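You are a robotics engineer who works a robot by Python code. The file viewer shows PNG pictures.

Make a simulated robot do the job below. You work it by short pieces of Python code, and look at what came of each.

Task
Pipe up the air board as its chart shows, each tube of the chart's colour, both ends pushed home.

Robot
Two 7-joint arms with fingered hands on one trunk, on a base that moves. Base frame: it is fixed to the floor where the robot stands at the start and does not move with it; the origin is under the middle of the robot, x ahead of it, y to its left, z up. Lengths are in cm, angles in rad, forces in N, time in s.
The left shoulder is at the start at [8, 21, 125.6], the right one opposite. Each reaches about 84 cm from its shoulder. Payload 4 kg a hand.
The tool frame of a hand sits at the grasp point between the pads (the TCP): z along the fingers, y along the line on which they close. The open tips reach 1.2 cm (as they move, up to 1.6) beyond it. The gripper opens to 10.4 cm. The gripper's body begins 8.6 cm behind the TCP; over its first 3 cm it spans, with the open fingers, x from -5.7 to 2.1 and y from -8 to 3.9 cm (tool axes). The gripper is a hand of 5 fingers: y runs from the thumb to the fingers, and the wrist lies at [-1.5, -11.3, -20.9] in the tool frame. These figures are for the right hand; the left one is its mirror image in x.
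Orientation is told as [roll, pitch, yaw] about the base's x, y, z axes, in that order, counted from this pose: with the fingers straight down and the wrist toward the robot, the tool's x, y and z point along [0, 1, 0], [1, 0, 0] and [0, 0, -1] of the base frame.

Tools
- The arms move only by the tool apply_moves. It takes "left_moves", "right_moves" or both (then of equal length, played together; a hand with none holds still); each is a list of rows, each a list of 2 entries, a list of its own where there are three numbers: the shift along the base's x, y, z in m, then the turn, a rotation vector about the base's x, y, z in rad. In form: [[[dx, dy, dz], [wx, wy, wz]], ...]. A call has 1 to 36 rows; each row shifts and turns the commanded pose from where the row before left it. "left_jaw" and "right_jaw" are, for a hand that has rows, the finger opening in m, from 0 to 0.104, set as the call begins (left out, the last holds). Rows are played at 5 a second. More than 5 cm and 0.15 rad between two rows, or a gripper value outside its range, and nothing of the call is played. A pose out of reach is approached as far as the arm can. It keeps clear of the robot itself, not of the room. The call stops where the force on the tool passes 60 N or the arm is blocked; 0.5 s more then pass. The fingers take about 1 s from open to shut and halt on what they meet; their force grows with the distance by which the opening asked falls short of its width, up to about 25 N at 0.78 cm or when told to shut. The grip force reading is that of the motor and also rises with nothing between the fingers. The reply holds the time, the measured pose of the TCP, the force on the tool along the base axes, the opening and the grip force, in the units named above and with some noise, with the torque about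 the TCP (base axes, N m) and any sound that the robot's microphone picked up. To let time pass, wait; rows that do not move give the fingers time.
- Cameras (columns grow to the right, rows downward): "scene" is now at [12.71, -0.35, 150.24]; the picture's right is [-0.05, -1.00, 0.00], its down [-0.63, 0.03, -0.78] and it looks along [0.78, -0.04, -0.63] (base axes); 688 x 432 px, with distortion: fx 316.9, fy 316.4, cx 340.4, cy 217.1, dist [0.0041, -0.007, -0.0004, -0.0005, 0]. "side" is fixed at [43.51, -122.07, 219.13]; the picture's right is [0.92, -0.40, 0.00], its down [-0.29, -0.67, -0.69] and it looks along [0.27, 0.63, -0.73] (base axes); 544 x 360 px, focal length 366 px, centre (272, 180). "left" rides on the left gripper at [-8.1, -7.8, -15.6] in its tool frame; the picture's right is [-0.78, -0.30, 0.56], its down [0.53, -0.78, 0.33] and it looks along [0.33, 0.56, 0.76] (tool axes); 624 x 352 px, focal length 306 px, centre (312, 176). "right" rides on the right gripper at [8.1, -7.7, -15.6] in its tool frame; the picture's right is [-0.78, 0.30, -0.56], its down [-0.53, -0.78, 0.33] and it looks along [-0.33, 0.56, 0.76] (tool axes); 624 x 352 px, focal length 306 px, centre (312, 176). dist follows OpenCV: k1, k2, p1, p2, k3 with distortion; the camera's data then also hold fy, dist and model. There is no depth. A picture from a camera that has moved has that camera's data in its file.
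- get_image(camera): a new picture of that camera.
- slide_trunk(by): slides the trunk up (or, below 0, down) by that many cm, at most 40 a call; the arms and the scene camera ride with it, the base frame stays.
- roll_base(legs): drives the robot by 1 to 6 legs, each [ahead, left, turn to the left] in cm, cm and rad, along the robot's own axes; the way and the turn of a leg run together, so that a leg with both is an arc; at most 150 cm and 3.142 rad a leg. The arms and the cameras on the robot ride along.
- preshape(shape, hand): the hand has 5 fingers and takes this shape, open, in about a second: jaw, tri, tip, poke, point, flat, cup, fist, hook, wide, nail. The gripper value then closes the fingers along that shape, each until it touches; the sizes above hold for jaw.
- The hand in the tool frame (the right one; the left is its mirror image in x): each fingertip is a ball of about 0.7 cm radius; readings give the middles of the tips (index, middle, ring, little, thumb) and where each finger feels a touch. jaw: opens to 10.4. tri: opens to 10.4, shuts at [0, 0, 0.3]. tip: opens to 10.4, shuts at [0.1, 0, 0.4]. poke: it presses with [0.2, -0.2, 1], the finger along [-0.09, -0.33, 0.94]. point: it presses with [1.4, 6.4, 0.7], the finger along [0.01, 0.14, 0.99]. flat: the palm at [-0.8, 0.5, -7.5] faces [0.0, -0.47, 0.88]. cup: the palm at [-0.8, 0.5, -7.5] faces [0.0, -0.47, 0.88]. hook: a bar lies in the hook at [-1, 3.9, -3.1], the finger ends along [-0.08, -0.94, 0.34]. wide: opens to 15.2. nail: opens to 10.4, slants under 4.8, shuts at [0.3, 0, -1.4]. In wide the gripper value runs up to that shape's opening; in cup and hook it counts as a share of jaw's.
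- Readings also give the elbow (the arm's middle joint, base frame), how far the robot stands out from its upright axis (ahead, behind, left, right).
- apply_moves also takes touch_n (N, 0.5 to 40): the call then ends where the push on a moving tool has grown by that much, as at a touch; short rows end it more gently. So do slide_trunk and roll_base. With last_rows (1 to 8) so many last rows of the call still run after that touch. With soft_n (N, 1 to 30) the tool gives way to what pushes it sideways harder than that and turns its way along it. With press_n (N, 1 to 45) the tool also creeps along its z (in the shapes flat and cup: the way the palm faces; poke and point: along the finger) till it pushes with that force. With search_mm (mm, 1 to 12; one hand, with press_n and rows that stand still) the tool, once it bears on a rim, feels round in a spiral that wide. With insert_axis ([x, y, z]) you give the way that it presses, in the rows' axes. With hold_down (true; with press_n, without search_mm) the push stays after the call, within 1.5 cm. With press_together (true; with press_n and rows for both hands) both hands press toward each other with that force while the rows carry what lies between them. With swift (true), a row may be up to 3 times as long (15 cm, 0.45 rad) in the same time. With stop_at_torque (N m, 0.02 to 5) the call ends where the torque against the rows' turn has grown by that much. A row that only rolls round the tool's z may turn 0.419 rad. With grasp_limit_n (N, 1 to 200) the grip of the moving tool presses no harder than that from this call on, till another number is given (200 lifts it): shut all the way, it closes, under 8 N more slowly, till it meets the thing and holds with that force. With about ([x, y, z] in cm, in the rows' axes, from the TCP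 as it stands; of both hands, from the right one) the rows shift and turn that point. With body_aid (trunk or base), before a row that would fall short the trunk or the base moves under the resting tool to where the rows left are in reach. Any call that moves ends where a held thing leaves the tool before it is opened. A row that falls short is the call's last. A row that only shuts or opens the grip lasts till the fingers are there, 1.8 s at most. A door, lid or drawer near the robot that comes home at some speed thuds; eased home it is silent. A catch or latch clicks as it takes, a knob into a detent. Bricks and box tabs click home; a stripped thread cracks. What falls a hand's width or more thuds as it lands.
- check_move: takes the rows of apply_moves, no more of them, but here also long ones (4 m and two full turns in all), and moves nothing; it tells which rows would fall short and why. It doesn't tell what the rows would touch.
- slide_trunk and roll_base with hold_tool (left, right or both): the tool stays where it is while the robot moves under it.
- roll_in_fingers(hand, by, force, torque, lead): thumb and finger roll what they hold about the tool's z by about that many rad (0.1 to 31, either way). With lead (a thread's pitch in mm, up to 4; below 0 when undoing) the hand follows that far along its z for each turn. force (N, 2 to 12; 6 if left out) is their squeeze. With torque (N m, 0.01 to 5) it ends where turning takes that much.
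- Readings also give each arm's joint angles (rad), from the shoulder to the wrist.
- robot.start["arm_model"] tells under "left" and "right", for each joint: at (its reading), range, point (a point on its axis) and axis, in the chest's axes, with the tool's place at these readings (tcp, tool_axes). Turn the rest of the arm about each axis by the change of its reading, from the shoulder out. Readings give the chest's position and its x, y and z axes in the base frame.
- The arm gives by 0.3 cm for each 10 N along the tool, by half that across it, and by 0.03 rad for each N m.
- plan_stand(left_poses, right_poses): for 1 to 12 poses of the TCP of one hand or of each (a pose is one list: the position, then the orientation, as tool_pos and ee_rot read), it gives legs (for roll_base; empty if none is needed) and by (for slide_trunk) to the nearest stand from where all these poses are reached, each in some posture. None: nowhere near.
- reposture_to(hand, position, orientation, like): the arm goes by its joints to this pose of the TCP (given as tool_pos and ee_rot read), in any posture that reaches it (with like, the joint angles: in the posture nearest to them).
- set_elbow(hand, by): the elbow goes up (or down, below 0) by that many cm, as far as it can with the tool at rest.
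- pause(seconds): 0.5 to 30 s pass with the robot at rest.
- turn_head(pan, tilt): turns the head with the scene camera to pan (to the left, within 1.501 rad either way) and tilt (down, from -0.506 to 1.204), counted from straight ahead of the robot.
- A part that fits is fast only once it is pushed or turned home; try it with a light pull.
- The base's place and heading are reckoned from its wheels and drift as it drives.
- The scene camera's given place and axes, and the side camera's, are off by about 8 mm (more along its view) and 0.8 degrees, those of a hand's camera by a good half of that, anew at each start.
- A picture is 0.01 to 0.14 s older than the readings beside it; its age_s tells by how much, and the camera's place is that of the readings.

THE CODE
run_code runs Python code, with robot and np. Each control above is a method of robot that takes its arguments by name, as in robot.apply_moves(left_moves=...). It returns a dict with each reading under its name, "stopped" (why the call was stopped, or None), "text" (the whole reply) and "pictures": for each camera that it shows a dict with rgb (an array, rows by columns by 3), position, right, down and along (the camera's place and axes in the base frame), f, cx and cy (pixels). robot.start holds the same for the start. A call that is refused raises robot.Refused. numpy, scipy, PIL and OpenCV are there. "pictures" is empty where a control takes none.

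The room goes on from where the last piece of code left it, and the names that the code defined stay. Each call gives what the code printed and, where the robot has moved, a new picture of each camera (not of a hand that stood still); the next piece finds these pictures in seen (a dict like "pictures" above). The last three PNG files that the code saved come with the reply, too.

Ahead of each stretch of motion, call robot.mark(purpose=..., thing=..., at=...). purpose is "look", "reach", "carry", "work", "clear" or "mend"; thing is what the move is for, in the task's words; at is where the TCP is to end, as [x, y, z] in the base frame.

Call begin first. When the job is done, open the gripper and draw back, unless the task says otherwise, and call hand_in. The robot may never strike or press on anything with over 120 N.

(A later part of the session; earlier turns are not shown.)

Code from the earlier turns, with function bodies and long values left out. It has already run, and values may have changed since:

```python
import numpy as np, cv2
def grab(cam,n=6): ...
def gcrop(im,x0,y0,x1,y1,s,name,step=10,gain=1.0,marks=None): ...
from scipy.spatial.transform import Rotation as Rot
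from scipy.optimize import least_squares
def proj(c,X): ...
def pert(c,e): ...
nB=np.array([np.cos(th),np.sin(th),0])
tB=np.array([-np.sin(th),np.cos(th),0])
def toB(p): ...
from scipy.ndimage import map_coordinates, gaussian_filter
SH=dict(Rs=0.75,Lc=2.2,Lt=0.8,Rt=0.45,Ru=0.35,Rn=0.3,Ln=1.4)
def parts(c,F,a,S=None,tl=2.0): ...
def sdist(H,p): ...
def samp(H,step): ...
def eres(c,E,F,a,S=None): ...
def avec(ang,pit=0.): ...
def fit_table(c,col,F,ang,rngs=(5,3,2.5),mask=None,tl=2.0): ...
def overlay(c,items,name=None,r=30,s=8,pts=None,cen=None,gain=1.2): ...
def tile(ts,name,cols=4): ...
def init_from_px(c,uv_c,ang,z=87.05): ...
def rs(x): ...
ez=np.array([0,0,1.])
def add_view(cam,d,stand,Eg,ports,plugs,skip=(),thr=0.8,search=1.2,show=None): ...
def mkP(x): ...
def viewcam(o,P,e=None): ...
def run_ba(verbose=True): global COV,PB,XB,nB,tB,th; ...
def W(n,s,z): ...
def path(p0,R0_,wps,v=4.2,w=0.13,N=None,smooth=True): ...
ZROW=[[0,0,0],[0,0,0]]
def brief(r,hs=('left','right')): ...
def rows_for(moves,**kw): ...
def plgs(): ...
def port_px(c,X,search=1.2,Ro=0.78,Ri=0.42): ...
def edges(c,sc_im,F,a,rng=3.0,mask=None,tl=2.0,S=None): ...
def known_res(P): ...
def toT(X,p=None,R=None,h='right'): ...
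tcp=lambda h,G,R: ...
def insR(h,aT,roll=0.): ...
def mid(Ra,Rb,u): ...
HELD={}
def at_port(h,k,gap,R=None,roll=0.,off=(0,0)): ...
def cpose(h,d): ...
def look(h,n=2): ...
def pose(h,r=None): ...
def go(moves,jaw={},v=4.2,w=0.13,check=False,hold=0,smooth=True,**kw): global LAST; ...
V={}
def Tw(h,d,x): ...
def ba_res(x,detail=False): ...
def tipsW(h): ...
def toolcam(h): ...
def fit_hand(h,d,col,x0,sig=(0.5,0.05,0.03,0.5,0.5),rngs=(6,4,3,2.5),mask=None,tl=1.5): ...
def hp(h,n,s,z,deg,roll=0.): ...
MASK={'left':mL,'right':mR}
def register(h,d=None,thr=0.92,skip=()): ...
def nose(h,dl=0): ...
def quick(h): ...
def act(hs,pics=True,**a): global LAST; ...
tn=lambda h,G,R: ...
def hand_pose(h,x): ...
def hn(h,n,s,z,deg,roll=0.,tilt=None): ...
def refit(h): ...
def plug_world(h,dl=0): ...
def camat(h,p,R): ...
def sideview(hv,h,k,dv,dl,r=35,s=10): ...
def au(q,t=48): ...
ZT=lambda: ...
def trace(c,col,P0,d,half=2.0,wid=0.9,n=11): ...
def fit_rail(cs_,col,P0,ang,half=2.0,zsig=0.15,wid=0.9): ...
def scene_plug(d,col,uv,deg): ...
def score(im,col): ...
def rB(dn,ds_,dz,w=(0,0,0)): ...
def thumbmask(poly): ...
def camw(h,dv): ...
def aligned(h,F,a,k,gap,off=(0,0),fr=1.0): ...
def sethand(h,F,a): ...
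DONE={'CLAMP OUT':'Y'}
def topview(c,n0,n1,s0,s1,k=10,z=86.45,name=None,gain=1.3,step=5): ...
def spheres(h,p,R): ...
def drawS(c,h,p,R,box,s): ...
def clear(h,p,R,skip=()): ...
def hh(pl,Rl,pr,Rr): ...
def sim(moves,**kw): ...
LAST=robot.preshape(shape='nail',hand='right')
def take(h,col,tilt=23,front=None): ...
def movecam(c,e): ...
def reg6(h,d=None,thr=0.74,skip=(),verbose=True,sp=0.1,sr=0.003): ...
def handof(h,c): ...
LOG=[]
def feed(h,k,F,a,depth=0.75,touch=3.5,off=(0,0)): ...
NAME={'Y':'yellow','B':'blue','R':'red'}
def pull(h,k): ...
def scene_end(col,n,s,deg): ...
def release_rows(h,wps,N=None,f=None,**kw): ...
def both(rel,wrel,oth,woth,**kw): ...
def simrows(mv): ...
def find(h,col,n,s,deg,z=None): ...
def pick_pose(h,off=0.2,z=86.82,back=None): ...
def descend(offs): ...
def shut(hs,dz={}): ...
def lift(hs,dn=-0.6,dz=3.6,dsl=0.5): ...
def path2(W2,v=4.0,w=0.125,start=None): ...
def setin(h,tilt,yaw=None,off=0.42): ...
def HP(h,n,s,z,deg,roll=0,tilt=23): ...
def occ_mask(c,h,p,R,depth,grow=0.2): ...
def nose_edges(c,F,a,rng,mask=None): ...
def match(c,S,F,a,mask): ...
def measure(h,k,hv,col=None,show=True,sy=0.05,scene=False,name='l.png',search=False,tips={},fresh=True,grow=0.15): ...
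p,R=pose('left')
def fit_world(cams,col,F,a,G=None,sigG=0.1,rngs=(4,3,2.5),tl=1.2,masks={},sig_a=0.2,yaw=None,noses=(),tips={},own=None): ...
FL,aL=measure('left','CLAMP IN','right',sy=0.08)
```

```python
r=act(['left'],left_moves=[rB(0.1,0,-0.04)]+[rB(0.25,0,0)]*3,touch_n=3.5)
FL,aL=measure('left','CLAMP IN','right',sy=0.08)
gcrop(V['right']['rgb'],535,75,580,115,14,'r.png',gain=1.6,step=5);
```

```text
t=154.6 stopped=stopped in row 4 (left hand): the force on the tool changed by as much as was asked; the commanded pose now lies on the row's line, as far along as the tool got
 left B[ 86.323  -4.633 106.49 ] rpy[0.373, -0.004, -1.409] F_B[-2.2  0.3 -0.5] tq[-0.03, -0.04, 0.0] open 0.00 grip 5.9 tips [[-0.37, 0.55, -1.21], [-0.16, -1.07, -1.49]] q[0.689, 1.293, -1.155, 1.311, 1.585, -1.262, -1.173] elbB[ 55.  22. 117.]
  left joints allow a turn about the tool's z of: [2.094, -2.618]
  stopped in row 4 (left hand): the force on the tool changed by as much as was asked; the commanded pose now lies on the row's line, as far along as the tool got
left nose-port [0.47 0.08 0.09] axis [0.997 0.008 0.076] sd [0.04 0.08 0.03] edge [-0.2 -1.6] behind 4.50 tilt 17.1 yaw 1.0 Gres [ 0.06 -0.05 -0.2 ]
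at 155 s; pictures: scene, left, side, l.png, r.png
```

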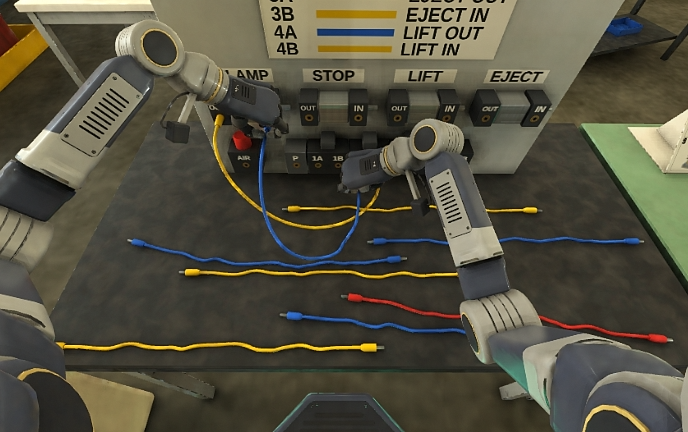

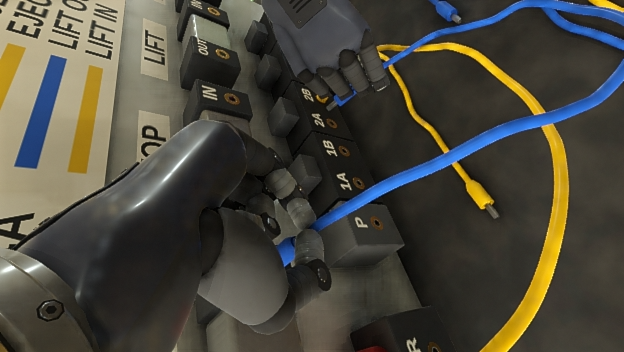

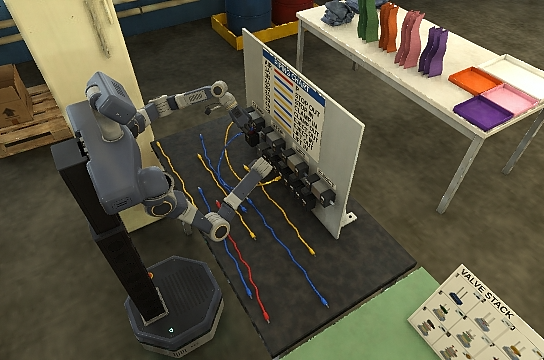

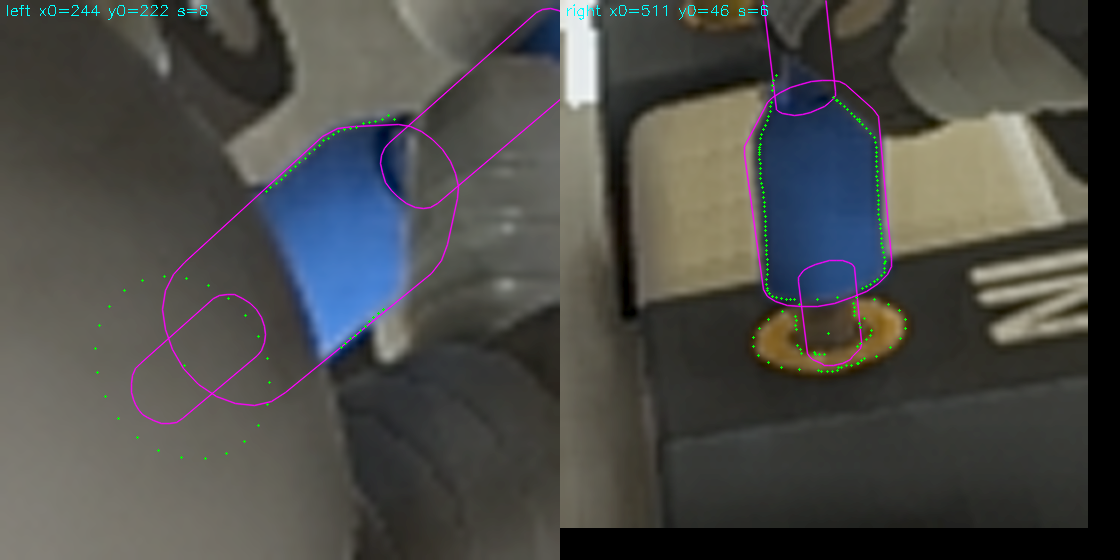

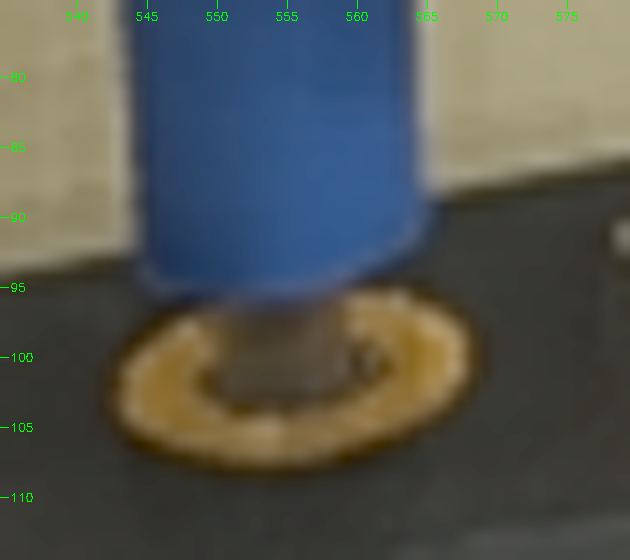

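```python
def home(h,k,F,a,total=2.5,lat=None):
    G=F-a*HELD[h]['x'][4];e=toB(G-PB['ports'][k]);dep=toB(F+a*1.4-PB['ports'][k])[0]
    lat=lat if lat is not None else (-e[1]*0.7,-e[2]*0.8)
    tot=total+0.47-dep;n=int(np.ceil((tot-0.15)/0.3))
    r=act([h],**{h+'_moves':[rB(0.15,*lat)]+[rB((tot-0.15)/n,0,0)]*n+[ZROW]*2},touch_n=25.0,grasp_limit_n=25)
    return 'snap' in str(r.get('heard',''))
def pull(h,k):
    f=-toB(np.array(LAST.get(h+'_mean force',LAST[h+'_force'])))[0];f=min(f,-toB(np.array(LAST[h+'_force']))[0]+1.5);d=(f+5)/12.3;p,R=pose(h)
    robot.mark(purpose='work',thing='%s tube in %s, light pull'%(NAME[HELD[h]['col']],k),at=(p-nB*d*0.4).round(1).tolist())
    return act([h],**{h+'_moves':[rB(-d*0.45,0,0),rB(-d*0.35,0,0),rB(-d*0.2,0,0),ZROW,ZROW]})
if home('left','CLAMP IN',FL,aL):
    pull('left','CLAMP IN')
FL,aL=measure('left','CLAMP IN','right',sy=0.08)
```

```text
t=156.9 stopped=None
 left B[ 87.831  -4.754 106.88 ] rpy[0.367, -0.002, -1.411] F_B[-21.5   2.3  -1.8] tq[-0.01, -0.19, 0.01] open 0.00 grip 25.3 tips [[-0.36, 0.55, -1.3], [-0.32, -1.01, -1.54]] q[0.625, 1.316, -1.133, 1.197, 1.597, -1.276, -1.22] elbB[ 57.  21. 118.]
  left_mean force: [-20.1, -1.28, -2.87]
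  right_mean force: [0.02, -0.29, -0.6]
  left joints allow a turn about the tool's z of: [1.92, -2.793]
  heard: snap
t=158.1 stopped=None
 left B[ 87.045  -4.522 106.78 ] rpy[0.375, -0.005, -1.404] F_B[ 4.2 -0.6 -2. ] tq[0.01, 0.02, -0.02] open 0.00 grip 24.7 tips [[-0.36, 0.55, -1.3], [-0.18, -0.95, -1.54]] q[0.672, 1.299, -1.131, 1.285, 1.576, -1.276, -1.178] elbB[ 56.  21. 117.]
  left_mean force: [3.56, 0.26, -1.84]
  right_mean force: [0.35, -0.21, -0.63]
  left joints allow a turn about the tool's z of: [2.094, -2.618]
left nose-port [1.4  0.08 0.06] axis [ 1.    -0.005 -0.024] sd [0.04 0.06 0.04] edge [-0.1 -1.1] behind 4.59 tilt 22.8 yaw 1.8 Gres [ 0.03 -0.02 -0.07]
at 158 s; pictures: scene, left, side, l.png
```

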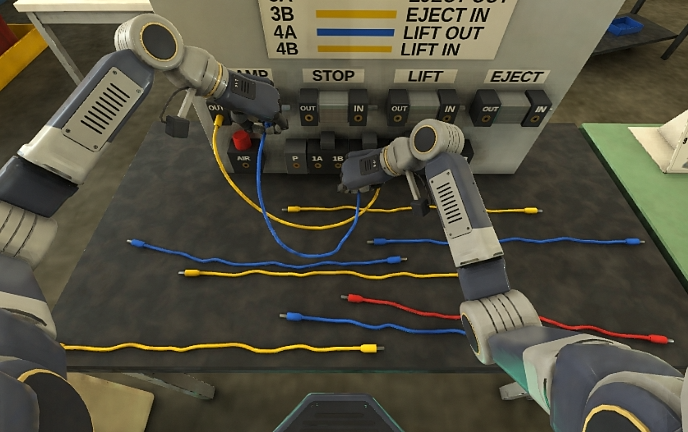

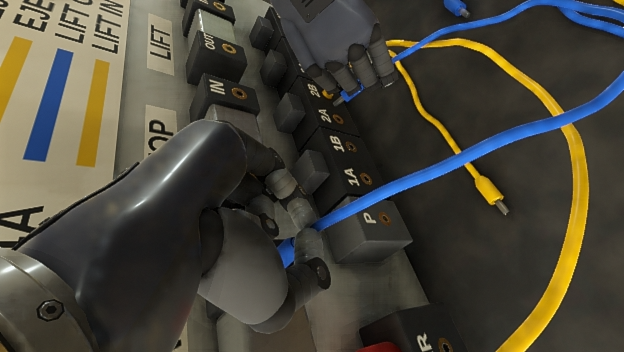

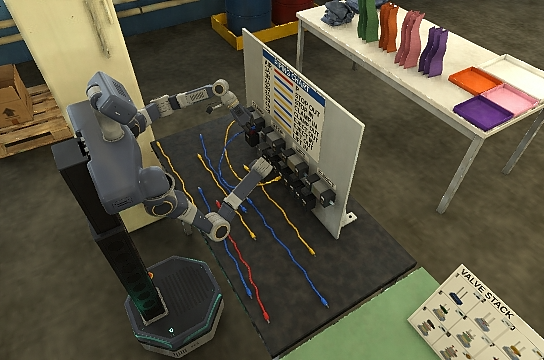

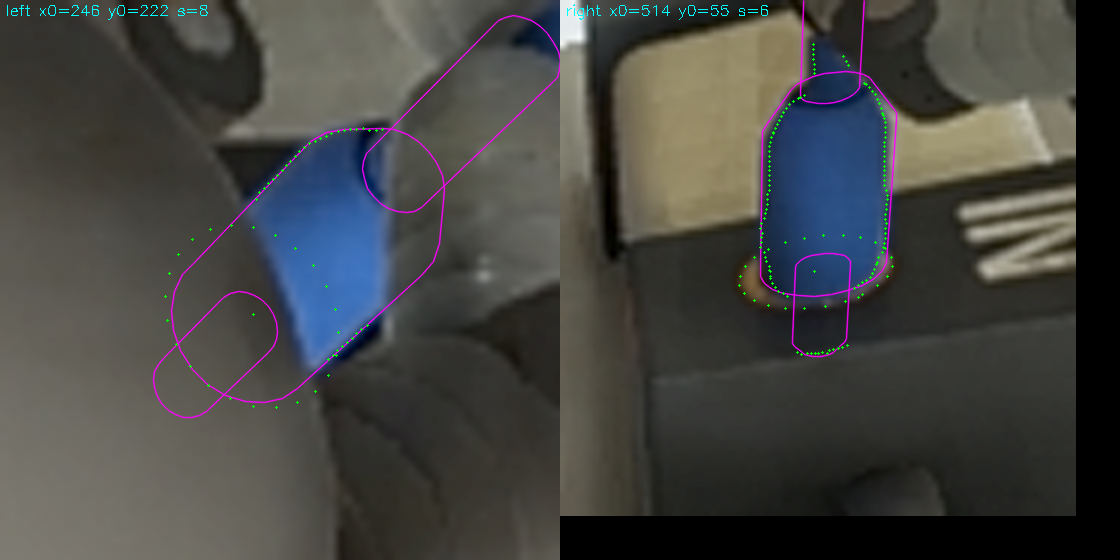

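```python
DONE['CLAMP IN']='B';HELD.pop('left',None)
FR,aR=measure('right','2A','left',name='r.png',search=True)
def selfmask(h):
    P=[(0,250),(60,205),(140,155),(190,120),(230,118),(280,145),(300,185),(314,210),(326,240),(338,290),(300,315),(270,338),(235,330),(200,305),(185,352),(0,352)]
    if h=='right': P=[(624-x,y-12 if y<200 else y) for x,y in P]
    return cv2.dilate(thumbmask(P).astype(np.uint8),np.ones((9,9),np.uint8))>0
SM={h:selfmask(h) for h in('left','right')}
def camfor(h,p,R):
    tc=toolcam(h);return dict(tc,position=p+R@tc['position'],right=R@tc['right'],down=R@tc['down'],along=R@tc['along'],rgb=np.zeros((352,624,3),np.uint8))
def visible(hv,pv,h,ph,F,a):
    c=camfor(hv,*pv);m=occ_mask(c,h,*ph,np.linalg.norm(F-c['position'])-0.3,0.15)|SM[hv]
    uv=proj(c,[F+a*t for t in(1.4,0.7,0,-0.8,-1.6,-2.4)]);v=[int(2<u<622 and 2<w<350 and not m[int(w),int(u)]) for u,w in uv]
    d=toB(c['position']-F);return v,uv[0].round(0),'dist %.0f elev %.0f az %.0f'%(np.linalg.norm(d),np.degrees(np.arctan2(d[2],abs(d[1]))),np.degrees(np.arctan2(-d[0],abs(d[1]))))
pA,RA=aligned('right',FR,aR,'2A',0.3,fr=0.85);H=HELD['right'];Fp,ap_=pA+RA@H['F'],RA@H['a']
for cand in [(82,-4,111,0,0,23),(84,12,108,0,0,23),(84,13,100,0,0,23),(84,13,98,0,-25,23),(84,13,96,0,25,23),(83,0,112,0,-30,23),(83,0,112,0,30,23)]:
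    pv=HP('left',*cand);print(cand,visible('left',pv,'right',(pA,RA),Fp,ap_),clear('left',*pv).min().round(1),toB(camfor('left',*pv)['position']).round(0))
```

```text
search [ 3.1  4.  -5.2  4.6]
right nose-port [-1.93  0.21  2.16] axis [ 0.941 -0.012  0.338] sd [0.05 0.07 0.07] edge [-0.2 -0. ] behind 4.78 tilt 4.8 yaw -5.2 Gres [-0.   -0.01 -0.02]
(82, -4, 111, 0, 0, 23) ([0, 0, 0, 0, 0, 0], array([336., 141.]), 'dist 43 elev 45 az 36') 6.1 [ 69.   4. 121.]
(84, 12, 108, 0, 0, 23) ([1, 1, 1, 1, 1, 0], array([295.,  59.]), 'dist 52 elev 29 az 23') 4.2 [ 71.  20. 118.]
(84, 13, 100, 0, 0, 23) ([1, 1, 1, 1, 1, 1], array([247.,  39.]), 'dist 50 elev 20 az 22') 4.4 [ 71.  21. 110.]
(84, 13, 98, 0, -25, 23) ([1, 1, 1, 1, 1, 1], array([327.,  83.]), 'dist 52 elev 12 az 21') 6.4 [ 71.  24. 104.]
(84, 13, 96, 0, 25, 23) ([0, 0, 0, 0, 0, 0], array([ 82., -13.]), 'dist 45 elev 20 az 25') 3.9 [ 71.  16. 108.]
(83, 0, 112, 0, -30, 23) ([1, 1, 0, 1, 0, 0], array([414., 188.]), 'dist 46 elev 33 az 28') 6.2 [ 70.  12. 117.]
(83, 0, 112, 0, 30, 23) ([0, 0, 0, 0, 0, 0], array([240.,  68.]), 'dist 44 elev 51 az 37') 5.7 [ 70.   2. 125.]
at 158 s; pictures: r.png
```

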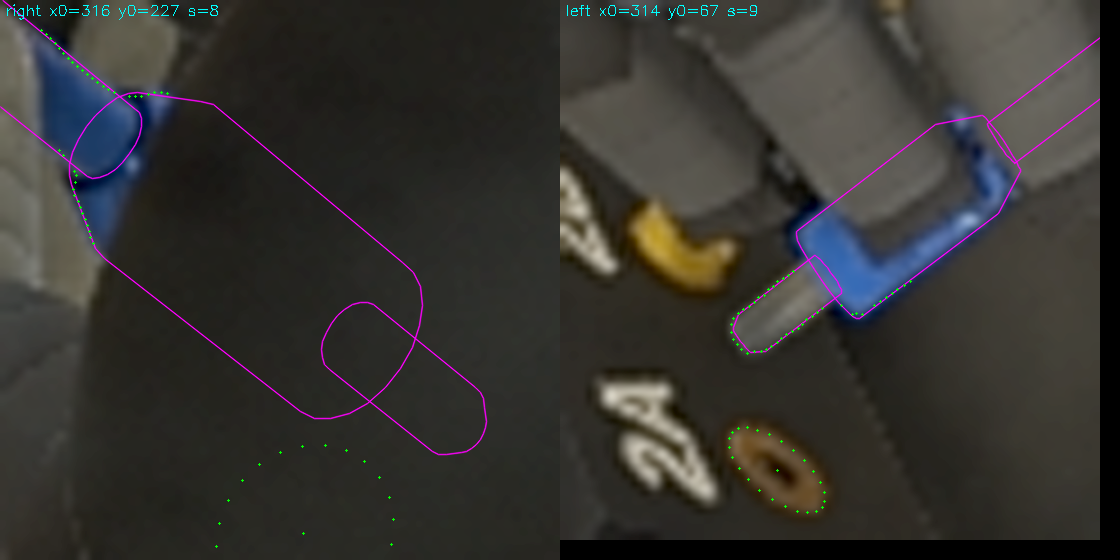

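```python
from scipy.ndimage import distance_transform_edt
from scipy.interpolate import CubicSpline
def rod(A,Bp,n=20,L=51.6,lg=13.5,init=None):
    # plain elastic rod between two plug rears (board frame), both leaving along -n; table at 86.35
    A=np.array(A,float);Bp=np.array(Bp,float);l=L/n;t=np.linspace(0,1,n+1)[:,None]
    X0=A+(Bp-A)*t+np.sin(np.pi*t)**0.7*[-17,0,-5] if init is None else init
    def full(x): return np.vstack([A+[l,0,0],A,x.reshape(-1,3),Bp,Bp+[l,0,0]])
    def res(x):
        X=full(x);d=np.diff(X,axis=0);k=np.diff(d,axis=0)/l**1.5
        return np.r_[k.ravel(),(np.linalg.norm(d,axis=1)-l)*3,np.sqrt(2*l/lg**3*(X[2:-2,2]-60)),np.minimum(X[2:-2,2]-86.35,0)*1.0]
    return full(least_squares(res,X0[1:-1].ravel()).x)[1:-1]
def fromB(X): return np.atleast_2d(X)@np.array([nB,tB,ez])
def rear(k): return toB(PB['ports'][k])-[2.72,0,0]
V['scene']=grab('scene',4);cs=reg6('scene',thr=0.85,verbose=False);sd=grab('side',6);cd=pert(sd,PB['E']['side']) if 'side' in PB['E'] else sd
def drawrods(c,rods,box,s):
    a=gcrop(c['rgb'],*box,s,None,step=0,gain=1.2)
    for X,col in rods:
        for uv in proj(c,fromB(X)): cv2.circle(a,(int((uv[0]-box[0]+.5)*s),int((uv[1]-box[1]+.5)*s)),2,col,-1)
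    return a
rs=[(rod(rear('CLAMP OUT'),rear('2B'),lg=g),col) for g,col in((12,(255,0,255)),(16,(0,255,255)),(20,(255,255,255)))]
tile([drawrods(cs,rs,(190,100,400,270),4),drawrods(cd,rs,(205,105,305,205),7)],'s.png')
print(rs[1][0].round(1)[::2])
```

```text
[[ 88.1   5.4 107.5]
 [ 83.3   4.4 106. ]
 [ 79.4   2.1 103.4]
 [ 76.6  -1.  100.5]
 [ 74.8  -4.9  97.7]
 [ 74.1  -9.5  95.4]
 [ 74.5 -14.4  93.8]
 [ 76.2 -19.2  93.1]
 [ 79.1 -23.4  93.1]
 [ 83.2 -26.5  93.6]
 [ 88.1 -28.   94. ]]
at 158 s; pictures: s.png
```

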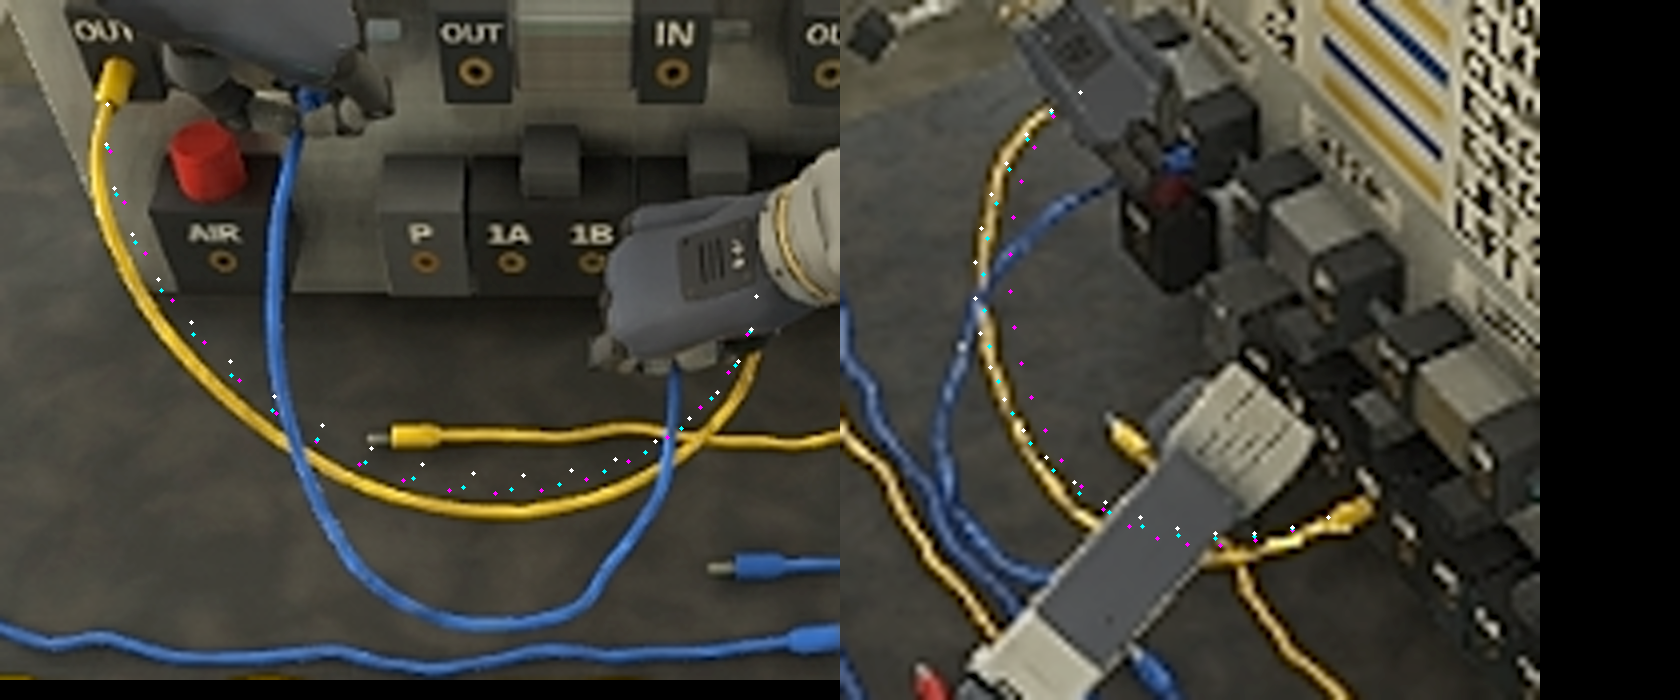

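```python
def dtmap(c,col,thr=35): return distance_transform_edt(~(score(c['rgb'],col)>thr))
Ds,Dd=dtmap(cs,'Y',70),dtmap(cd,'Y',50)
best=[]
for L in(53.5,54.5,55.5):
    for g in(12.5,14,15.5):
        X=rod(rear('CLAMP OUT'),rear('2B'),L=L,lg=g);e=[np.minimum(map_coordinates(D,proj(c,fromB(X))[:,::-1].T,order=1),3).mean() for c,D in((cs,Ds),(cd,Dd))];best.append((round(sum(e),2),L,g))
print(sorted(best)[:5]);_,LT,LG=sorted(best)[0]
PAIRS={'Y1':('CLAMP OUT','2B'),'2A':('CLAMP IN','2A'),'3B':('3B','EJECT IN'),'3A':('3A','EJECT OUT'),'4A':('LIFT OUT','4A'),'4B':('LIFT IN','4B'),'red':('AIR','P'),'1A':('STOP OUT','1A'),'1B':('1B','STOP IN')}
RODS={k:rod(rear(a),rear(b),L=LT,lg=LG) for k,(a,b) in PAIRS.items()}
for k,X in RODS.items(): i=np.argmin(X[:,0]);print(k,'belly',X[i].round(1),'zmin %.1f'%X[:,2].min())
tile([drawrods(cs,[(RODS['Y1'],(255,0,255)),(RODS['2A'],(0,255,255))],(190,100,400,270),4),drawrods(cd,[(RODS['Y1'],(255,0,255)),(RODS['2A'],(0,255,255))],(205,105,305,205),7)],'s.png')
import matplotlib
```

```text
[(np.float64(2.17), 53.5, 15.5), (np.float64(2.23), 53.5, 14), (np.float64(2.88), 54.5, 14), (np.float64(2.96), 54.5, 15.5), (np.float64(2.97), 53.5, 12.5)]
Y1 belly [73.5 -9.  93.9] zmin 91.8
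2A belly [69.8 -9.7 92.4] zmin 89.5
3B belly [ 70.2 -51.9  92.3] zmin 89.8
3A belly [ 69.3 -45.1  92.5] zmin 89.3
4A belly [ 68.5 -31.8  93.1] zmin 89.1
4B belly [ 67.4 -39.8  94.6] zmin 89.0
red belly [67.1 -2.6 86.3] zmin 86.3
1A belly [ 66.4 -12.2  96.2] zmin 89.2
1B belly [ 66.9 -23.5  95.5] zmin 89.1
Traceback (most recent call last):
  File "code116", line 13, in <module>
    import matplotlib
ModuleNotFoundError: No module named 'matplotlib'
at 158 s; pictures: s.png
```

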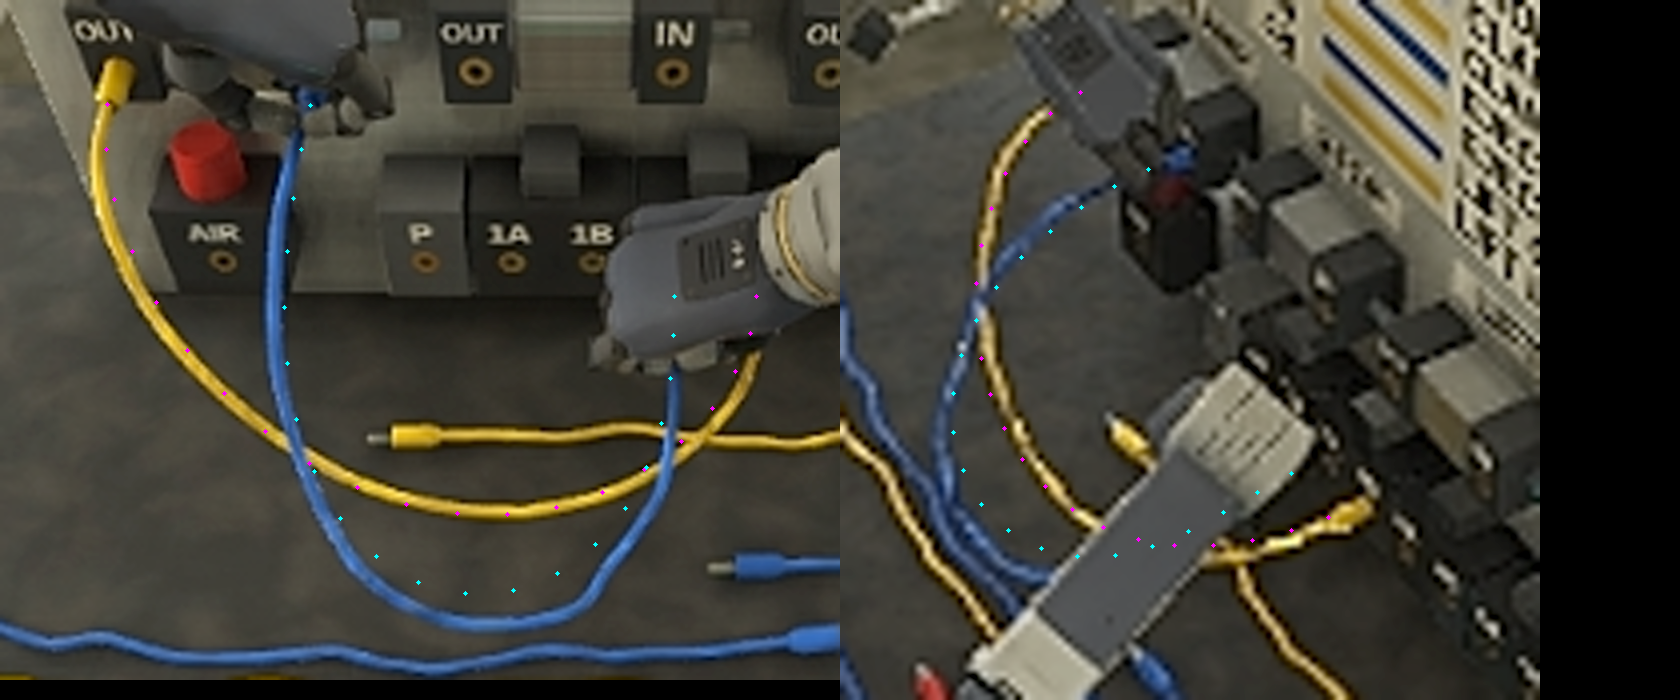

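```python
LIVE=['Y1']
def rodclear(h,p,R,keys=None,skipn=84.5):
    X,r=spheres(h,p,R);o={}
    for k in keys or LIVE:
        Y=RODS[k];Y=fromB(np.vstack([Y,(Y[1:]+Y[:-1])/2]));o[k]=round(float((np.linalg.norm(X[:,None]-Y[None],axis=2)-r[:,None]-0.3).min()),1)
    return o
def simrows(mv,first=0):
    rows={k[:-6]:v for k,v in mv.items()};P={h:list(pose(h)) for h in('left','right')};n=len(list(rows.values())[0]);m={h:[] for h in rows};g=[];rc={h:[] for h in rows}
    for i in range(n):
        for h in rows:
            P[h]=[P[h][0]+np.array(rows[h][i][0])*100,Rot.from_rotvec(rows[h][i][1]).as_matrix()@P[h][1]];m[h].append(clear(h,*P[h]));rc[h].append(list(rodclear(h,*P[h]).values()))
        g.append(hh(*P['left'],*P['right']))
    for h in rows:
        M=np.array(m[h]);C=np.array(rc[h])[first:];print(h,'board %.1f table %.1f plugs %.1f'%(M[:,:6].min(),M[:,6].min(),M[:,7:].min()),'rods',{k:(float(C[:,j].min()),int(C[:,j].argmin()+first)) for j,k in enumerate(LIVE)},'step %.1f %.3f'%(max(np.linalg.norm(x[0]) for x in rows[h])*100,max(np.linalg.norm(x[1]) for x in rows[h])))
    r=robot.check_move(**mv);print('hands %.1f;'%min(g),n,'rows:',r['text'].split('\nleft fingertips')[0].split('\nright fingertips')[0])
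pv=HP('left',84.5,12.5,99.5,0,-20,17);print(visible('left',pv,'right',(pA,RA),Fp,ap_),toB(camfor('left',*pv)['position']))
pl,Rl=pose('left')
mv=both('left',[(W(85,4,111),mid(Rl,pv[1],0.3)),(W(84.7,12.3,107),mid(Rl,pv[1],0.7)),pv],None,None);simrows(mv)
OLD=LOG[-1]
```

```text
([1, 1, 1, 1, 1, 1], array([311.,  83.]), 'dist 52 elev 16 az 19') [ 72.763  23.704 107.498]
left board 1.4 table 12.5 plugs 0.9 rods {'Y1': (4.2, 8)} step 4.8 0.059
hands 12.9; 11 rows: every row is in reach
at 158 s; pictures: scene, side
```

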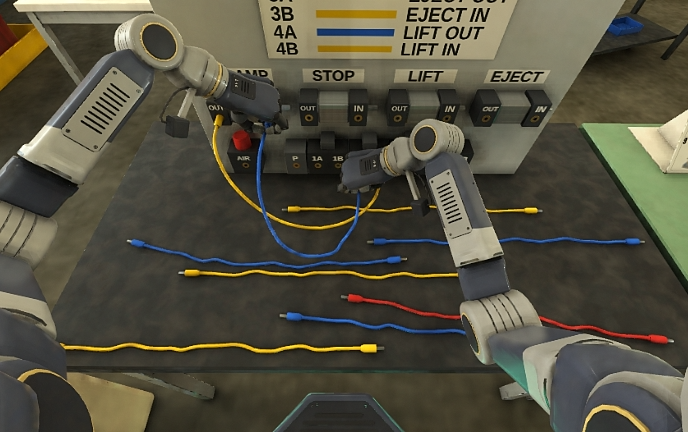

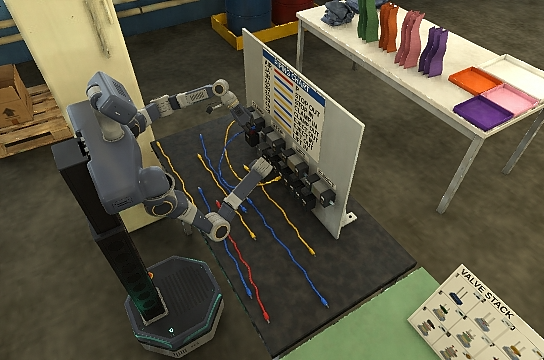

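```python
robot.mark(purpose='clear',thing='blue tube in CLAMP IN; then watch 2A',at=pv[0].round(1).tolist())
r=act(['left'],**mv,left_jaw=0.013)
FR,aR=measure('right','2A','left',name='r.png',search=True,sy=0.1)
cams=dict(LOG[-1][2]);cams['left0']=OLD[2]['left'];p,R=handof('right',cams['right']);G=p+R@hand_pose('right',np.r_[HELD['right']['x'][:4],0])[0]
masks={q:(MASK['right'] if q=='right' else occ_mask(c,'right',p,R,np.linalg.norm(FR-c['position'])-0.3,0.15)) for q,c in cams.items()}
F,a,E,sdn,sda,eb=fit_world(cams,'B',FR,aR,G,masks=masks,noses=['left','left0'],rngs=(2.5,2.5,2.5),yaw=(R[:,1],-0.05,0.15))
print('stereo',toB(F+a*1.4-PB['ports']['2A']),toB(a),sdn,np.degrees((R.T@a)[1]))
```

```text
t=161.3 stopped=None
 left B[84.924 12.104 98.38 ] rpy[0.298, -0.346, -1.434] F_B[ 0.   0.2 -0.5] tq[-0.01, 0.02, 0.01] open 1.42 grip 0.1 tips [[-0.29, 1.47, -1.43], [-0.33, -1.34, -1.45]] q[0.862, 1.121, -0.97, 0.757, 1.868, -1.574, -1.864] elbB[ 50.  23. 112.]
  left joints allow a turn about the tool's z of: [1.222, -4.538]
search [ -3.   -8.  -13.2   4.3]
right nose-port [-2.7  -0.39  3.13] axis [ 0.853 -0.128  0.505] sd [0.04 0.1  0.06] edge [-0.2 -3.5] behind 4.57 tilt -6.5 yaw -11.3 Gres [ 0.   -0.   -0.04]
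stereo [-2.692 -0.38   3.13 ] [ 0.853 -0.126  0.506] [0.037 0.103 0.056] -11.2148527492907
at 161 s; pictures: scene, left, side, r.png
```

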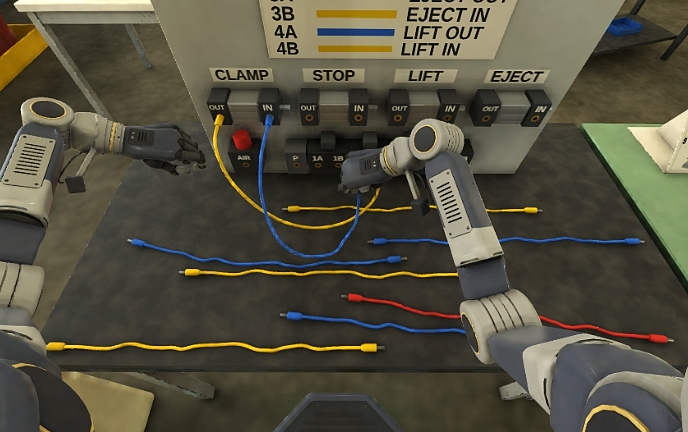

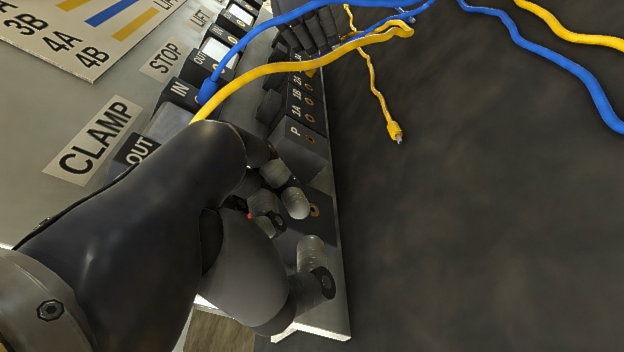

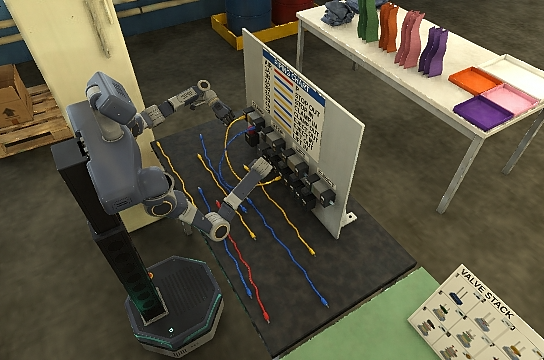

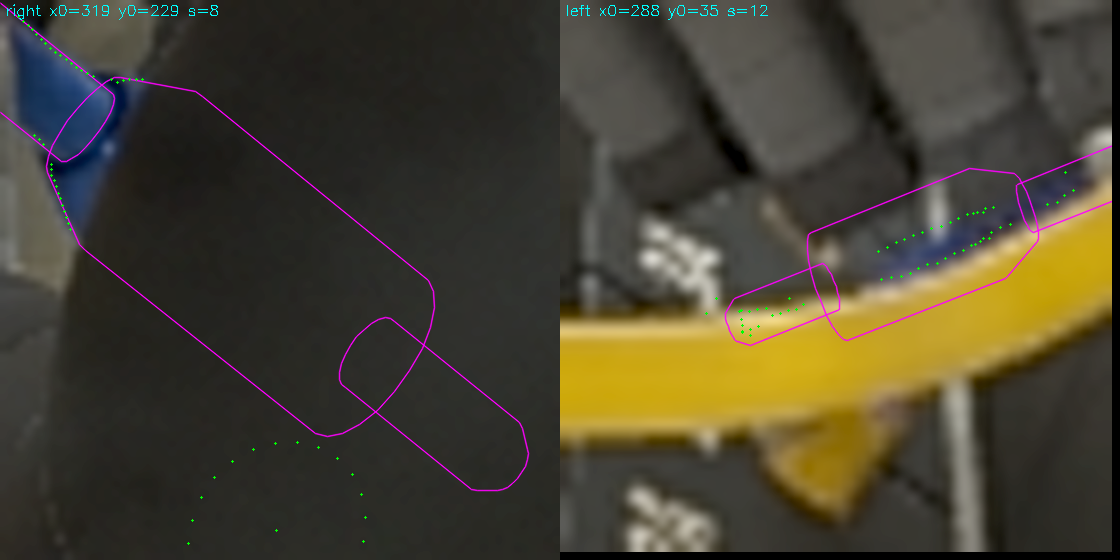

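```python
_,_,camsO,FO,aO=OLD;pO,RO=handof('right',camsO['right']);HELD['right']['F']=RO.T@(FO-pO);HELD['right']['a']=RO.T@aO
p,R=handof('right',reg6('right'));FR,aR=p+R@HELD['right']['F'],R@HELD['right']['a']
def align(h,k,F,a,gap=0.35,fr=1.0,off=(0,0)):
    pA,RA=aligned(h,F,a,k,gap+0.55,fr=fr,off=off)
    robot.mark(purpose='carry',thing='%s tube to %s'%(NAME[HELD[h]['col']],k),at=(pA+nB*0.55).round(1).tolist())
    rows=path(*pose(h),[(pA,RA)],v=0.9,w=0.07)+[rB(0.3,0,0),rB(0.25,0,0)]
    return act([h],**{h+'_moves':rows})
r=align('right','2A',FR,aR,fr=0.87)
FR,aR=measure('right','2A','left',name='r.png',sy=0.05)
gcrop(V['left']['rgb'],285,50,345,105,14,'l.png',gain=1.6,step=5);
```

```text
right reg 2 ports dB [-0.01  0.    0.02] mrad [1.8 0.6 1.2] rms 0.05
t=163.4 stopped=None
 right B[ 84.658 -23.131  92.63 ] rpy[-0.139, -0.025, 1.799] F_B[-0.  -0.3  0. ] tq[0.02, 0.02, -0.02] open 0.00 grip 2.9 tips [[0.4, 0.5, -1.34], [0.24, -1.06, -1.39]] q[0.066, 0.866, -0.34, 0.97, 0.911, -1.559, -1.415] elbB[ 56. -42. 105.]
  right joints allow a turn about the tool's z of: [3.84, -0.873]
right nose-port [-0.38 -0.03 -0.08] axis [0.999 0.005 0.051] sd [0.03 0.09 0.06] edge [-0.2 -0.6] behind 4.75 tilt 5.0 yaw -4.8 Gres [-0.   -0.02 -0.03]
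at 163 s; pictures: scene, right, side, r.png, l.png
```

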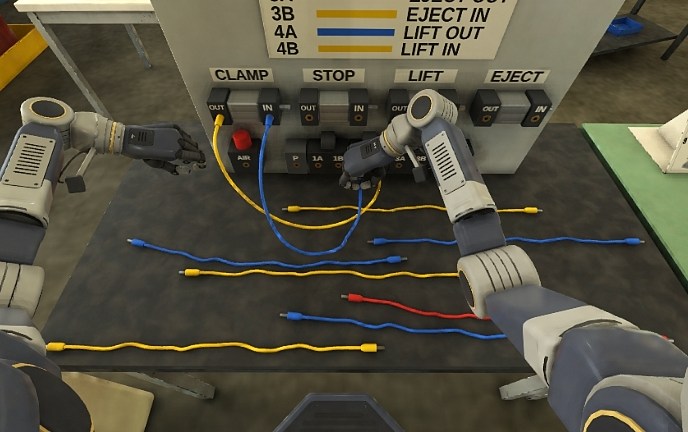

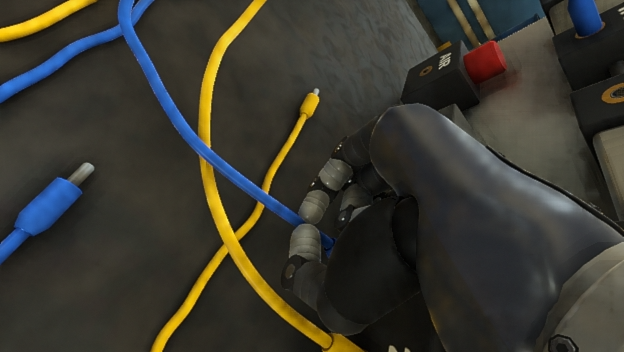

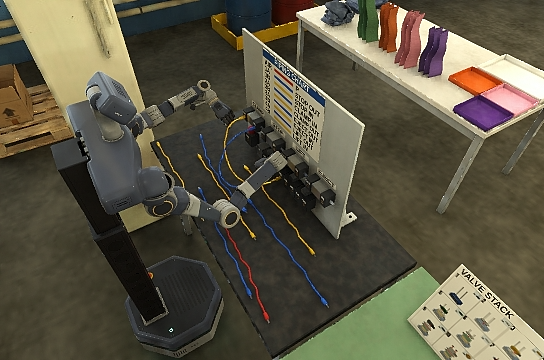

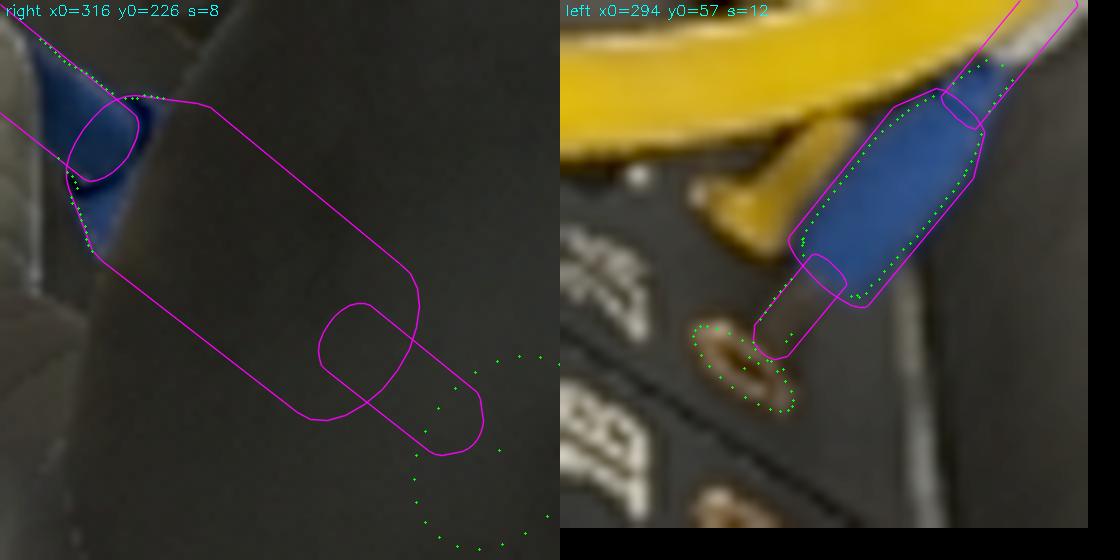

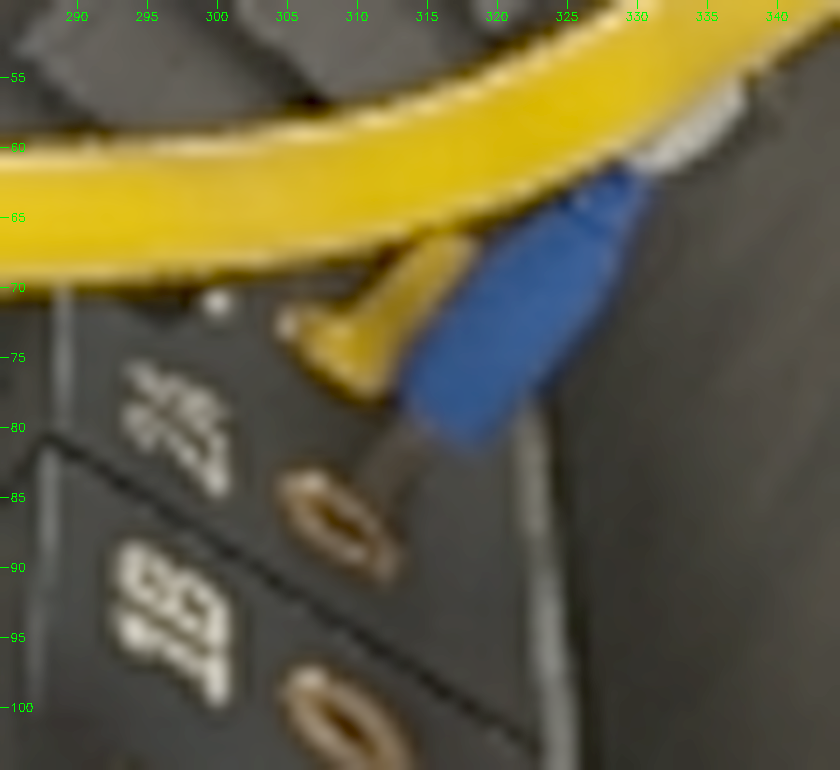

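```python
r=feed('right','2A',FR,aR,depth=0.75,off=(0,0.04))
FR,aR=measure('right','2A','left',name='r.png',sy=0.05)
```

```text
t=165.2 stopped=stopped in row 5 (right hand): the force on the tool changed by as much as was asked; the commanded pose now lies on the row's line, as far along as the tool got
 right B[ 85.608 -22.981  92.88 ] rpy[-0.129, -0.025, 1.803] F_B[-3.4  0.2  0.1] tq[-0.02, -0.06, -0.01] open 0.00 grip 5.4 tips [[0.4, 0.5, -1.34], [0.26, -1.11, -1.47]] q[0.054, 0.909, -0.335, 0.901, 0.918, -1.55, -1.429] elbB[ 57. -42. 106.]
  right joints allow a turn about the tool's z of: [3.665, -0.698]
  stopped in row 5 (right hand): the force on the tool changed by as much as was asked; the commanded pose now lies on the row's line, as far along as the tool got
right nose-port [0.35 0.16 0.15] axis [0.999 0.018 0.033] sd [0.04 0.1  0.06] edge [-0.2 -0.5] behind 4.61 tilt 5.5 yaw -4.1 Gres [0.01 0.03 0.12]
at 165 s; pictures: scene, right, side, r.png
```

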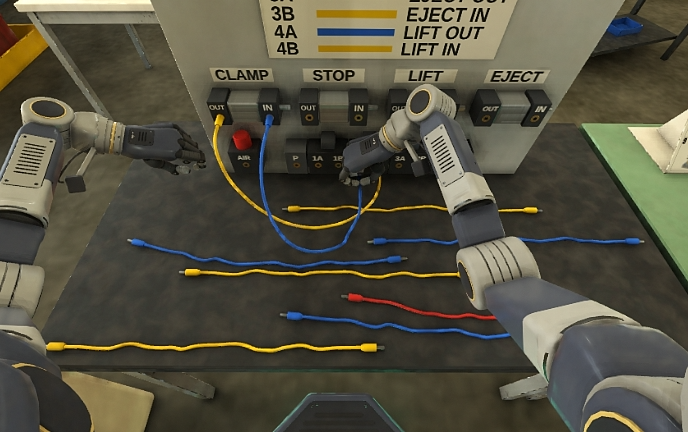

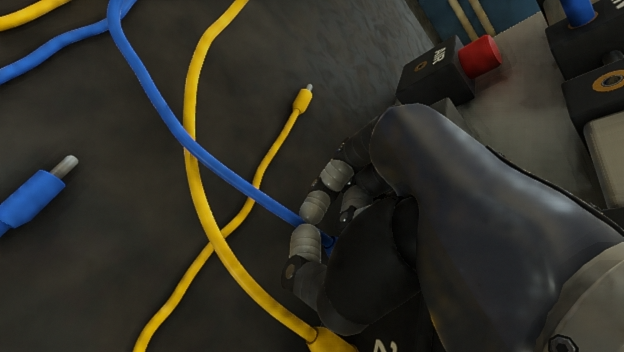

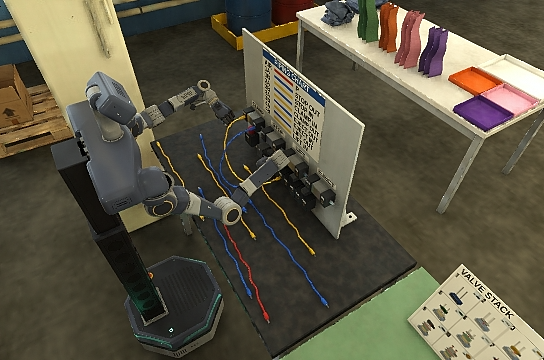

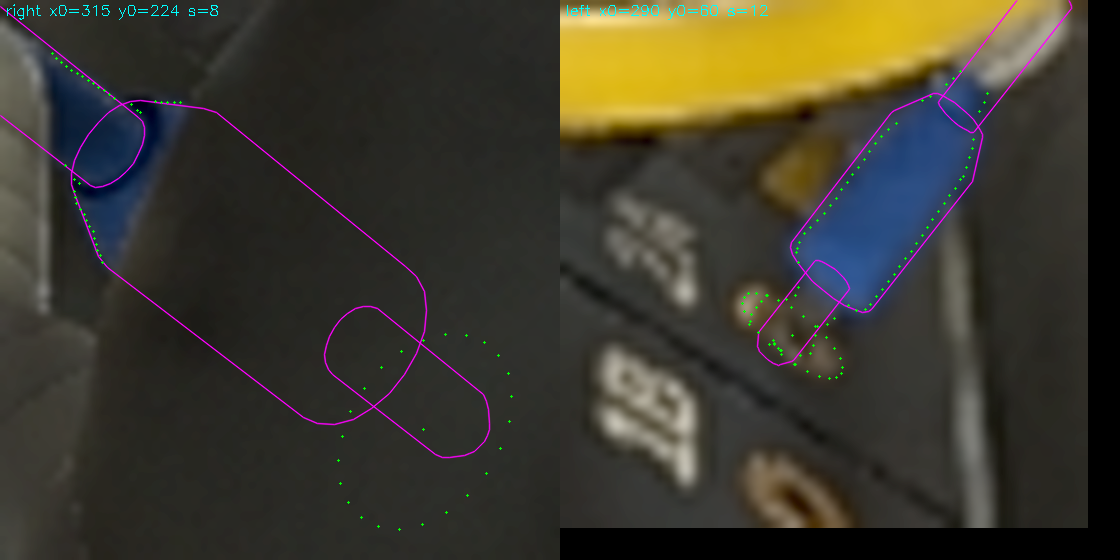

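```python
def lean(h,deg,adv,lat=(0,0),n=4):
    p,R=pose(h);G=p+R@hand_pose(h,np.r_[HELD[h]['x'][:4],0])[0];rows=[rB(0.25,*lat)]
    for i in range(n):
        w=-tB*np.radians(deg)/n;Q=Rot.from_rotvec(w).as_matrix();p2=G+Q@(p-G)+nB*(adv-0.25)/n;G=G+nB*(adv-0.25)/n
        rows.append([((p2-p)/100).tolist(),w.tolist()]);p=p2
    r=act([h],**{h+'_moves':rows},touch_n=7)
    H=HELD[h];t=np.arctan2(H['a'][2],abs(H['a'][0]))+np.radians(deg);H['x'][0]=t;H['x'][1]=H['a'][1];H['F'],H['a']=hand_pose(h,H['x'])
    return r
r=lean('right',15,0.55,(-0.08,-0.08))
FR,aR=measure('right','2A','left',name='r.png',sy=0.05)
p,R=pose('right');print(clear('right',p+nB*1.4,R).round(1))
```

```text
t=166.5 stopped=None
 right B[ 86.378 -23.11   93.14 ] rpy[-0.395, -0.004, 1.809] F_B[-2.8 -1.3 -0.4] tq[0.02, -0.04, -0.03] open 0.00 grip 7.0 tips [[0.4, 0.5, -1.34], [0.26, -1.11, -1.45]] q[0.099, 0.749, -0.356, 1.157, 0.848, -1.408, -1.518] elbB[ 53. -43. 102.]
  right joints allow a turn about the tool's z of: [4.363, -1.92]
right nose-port [0.88 0.09 0.37] axis [0.997 0.009 0.073] sd [0.06 0.1  0.08] edge [-0.3 -1.3] behind 4.59 tilt 18.4 yaw -5.0 Gres [ 0.05 -0.09  0.13]
[ 0.5 19.9 21.1  1.3  2.   5.3  7.3 25.2  1.3 15.6]
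at 167 s; pictures: scene, right, side, r.png
```

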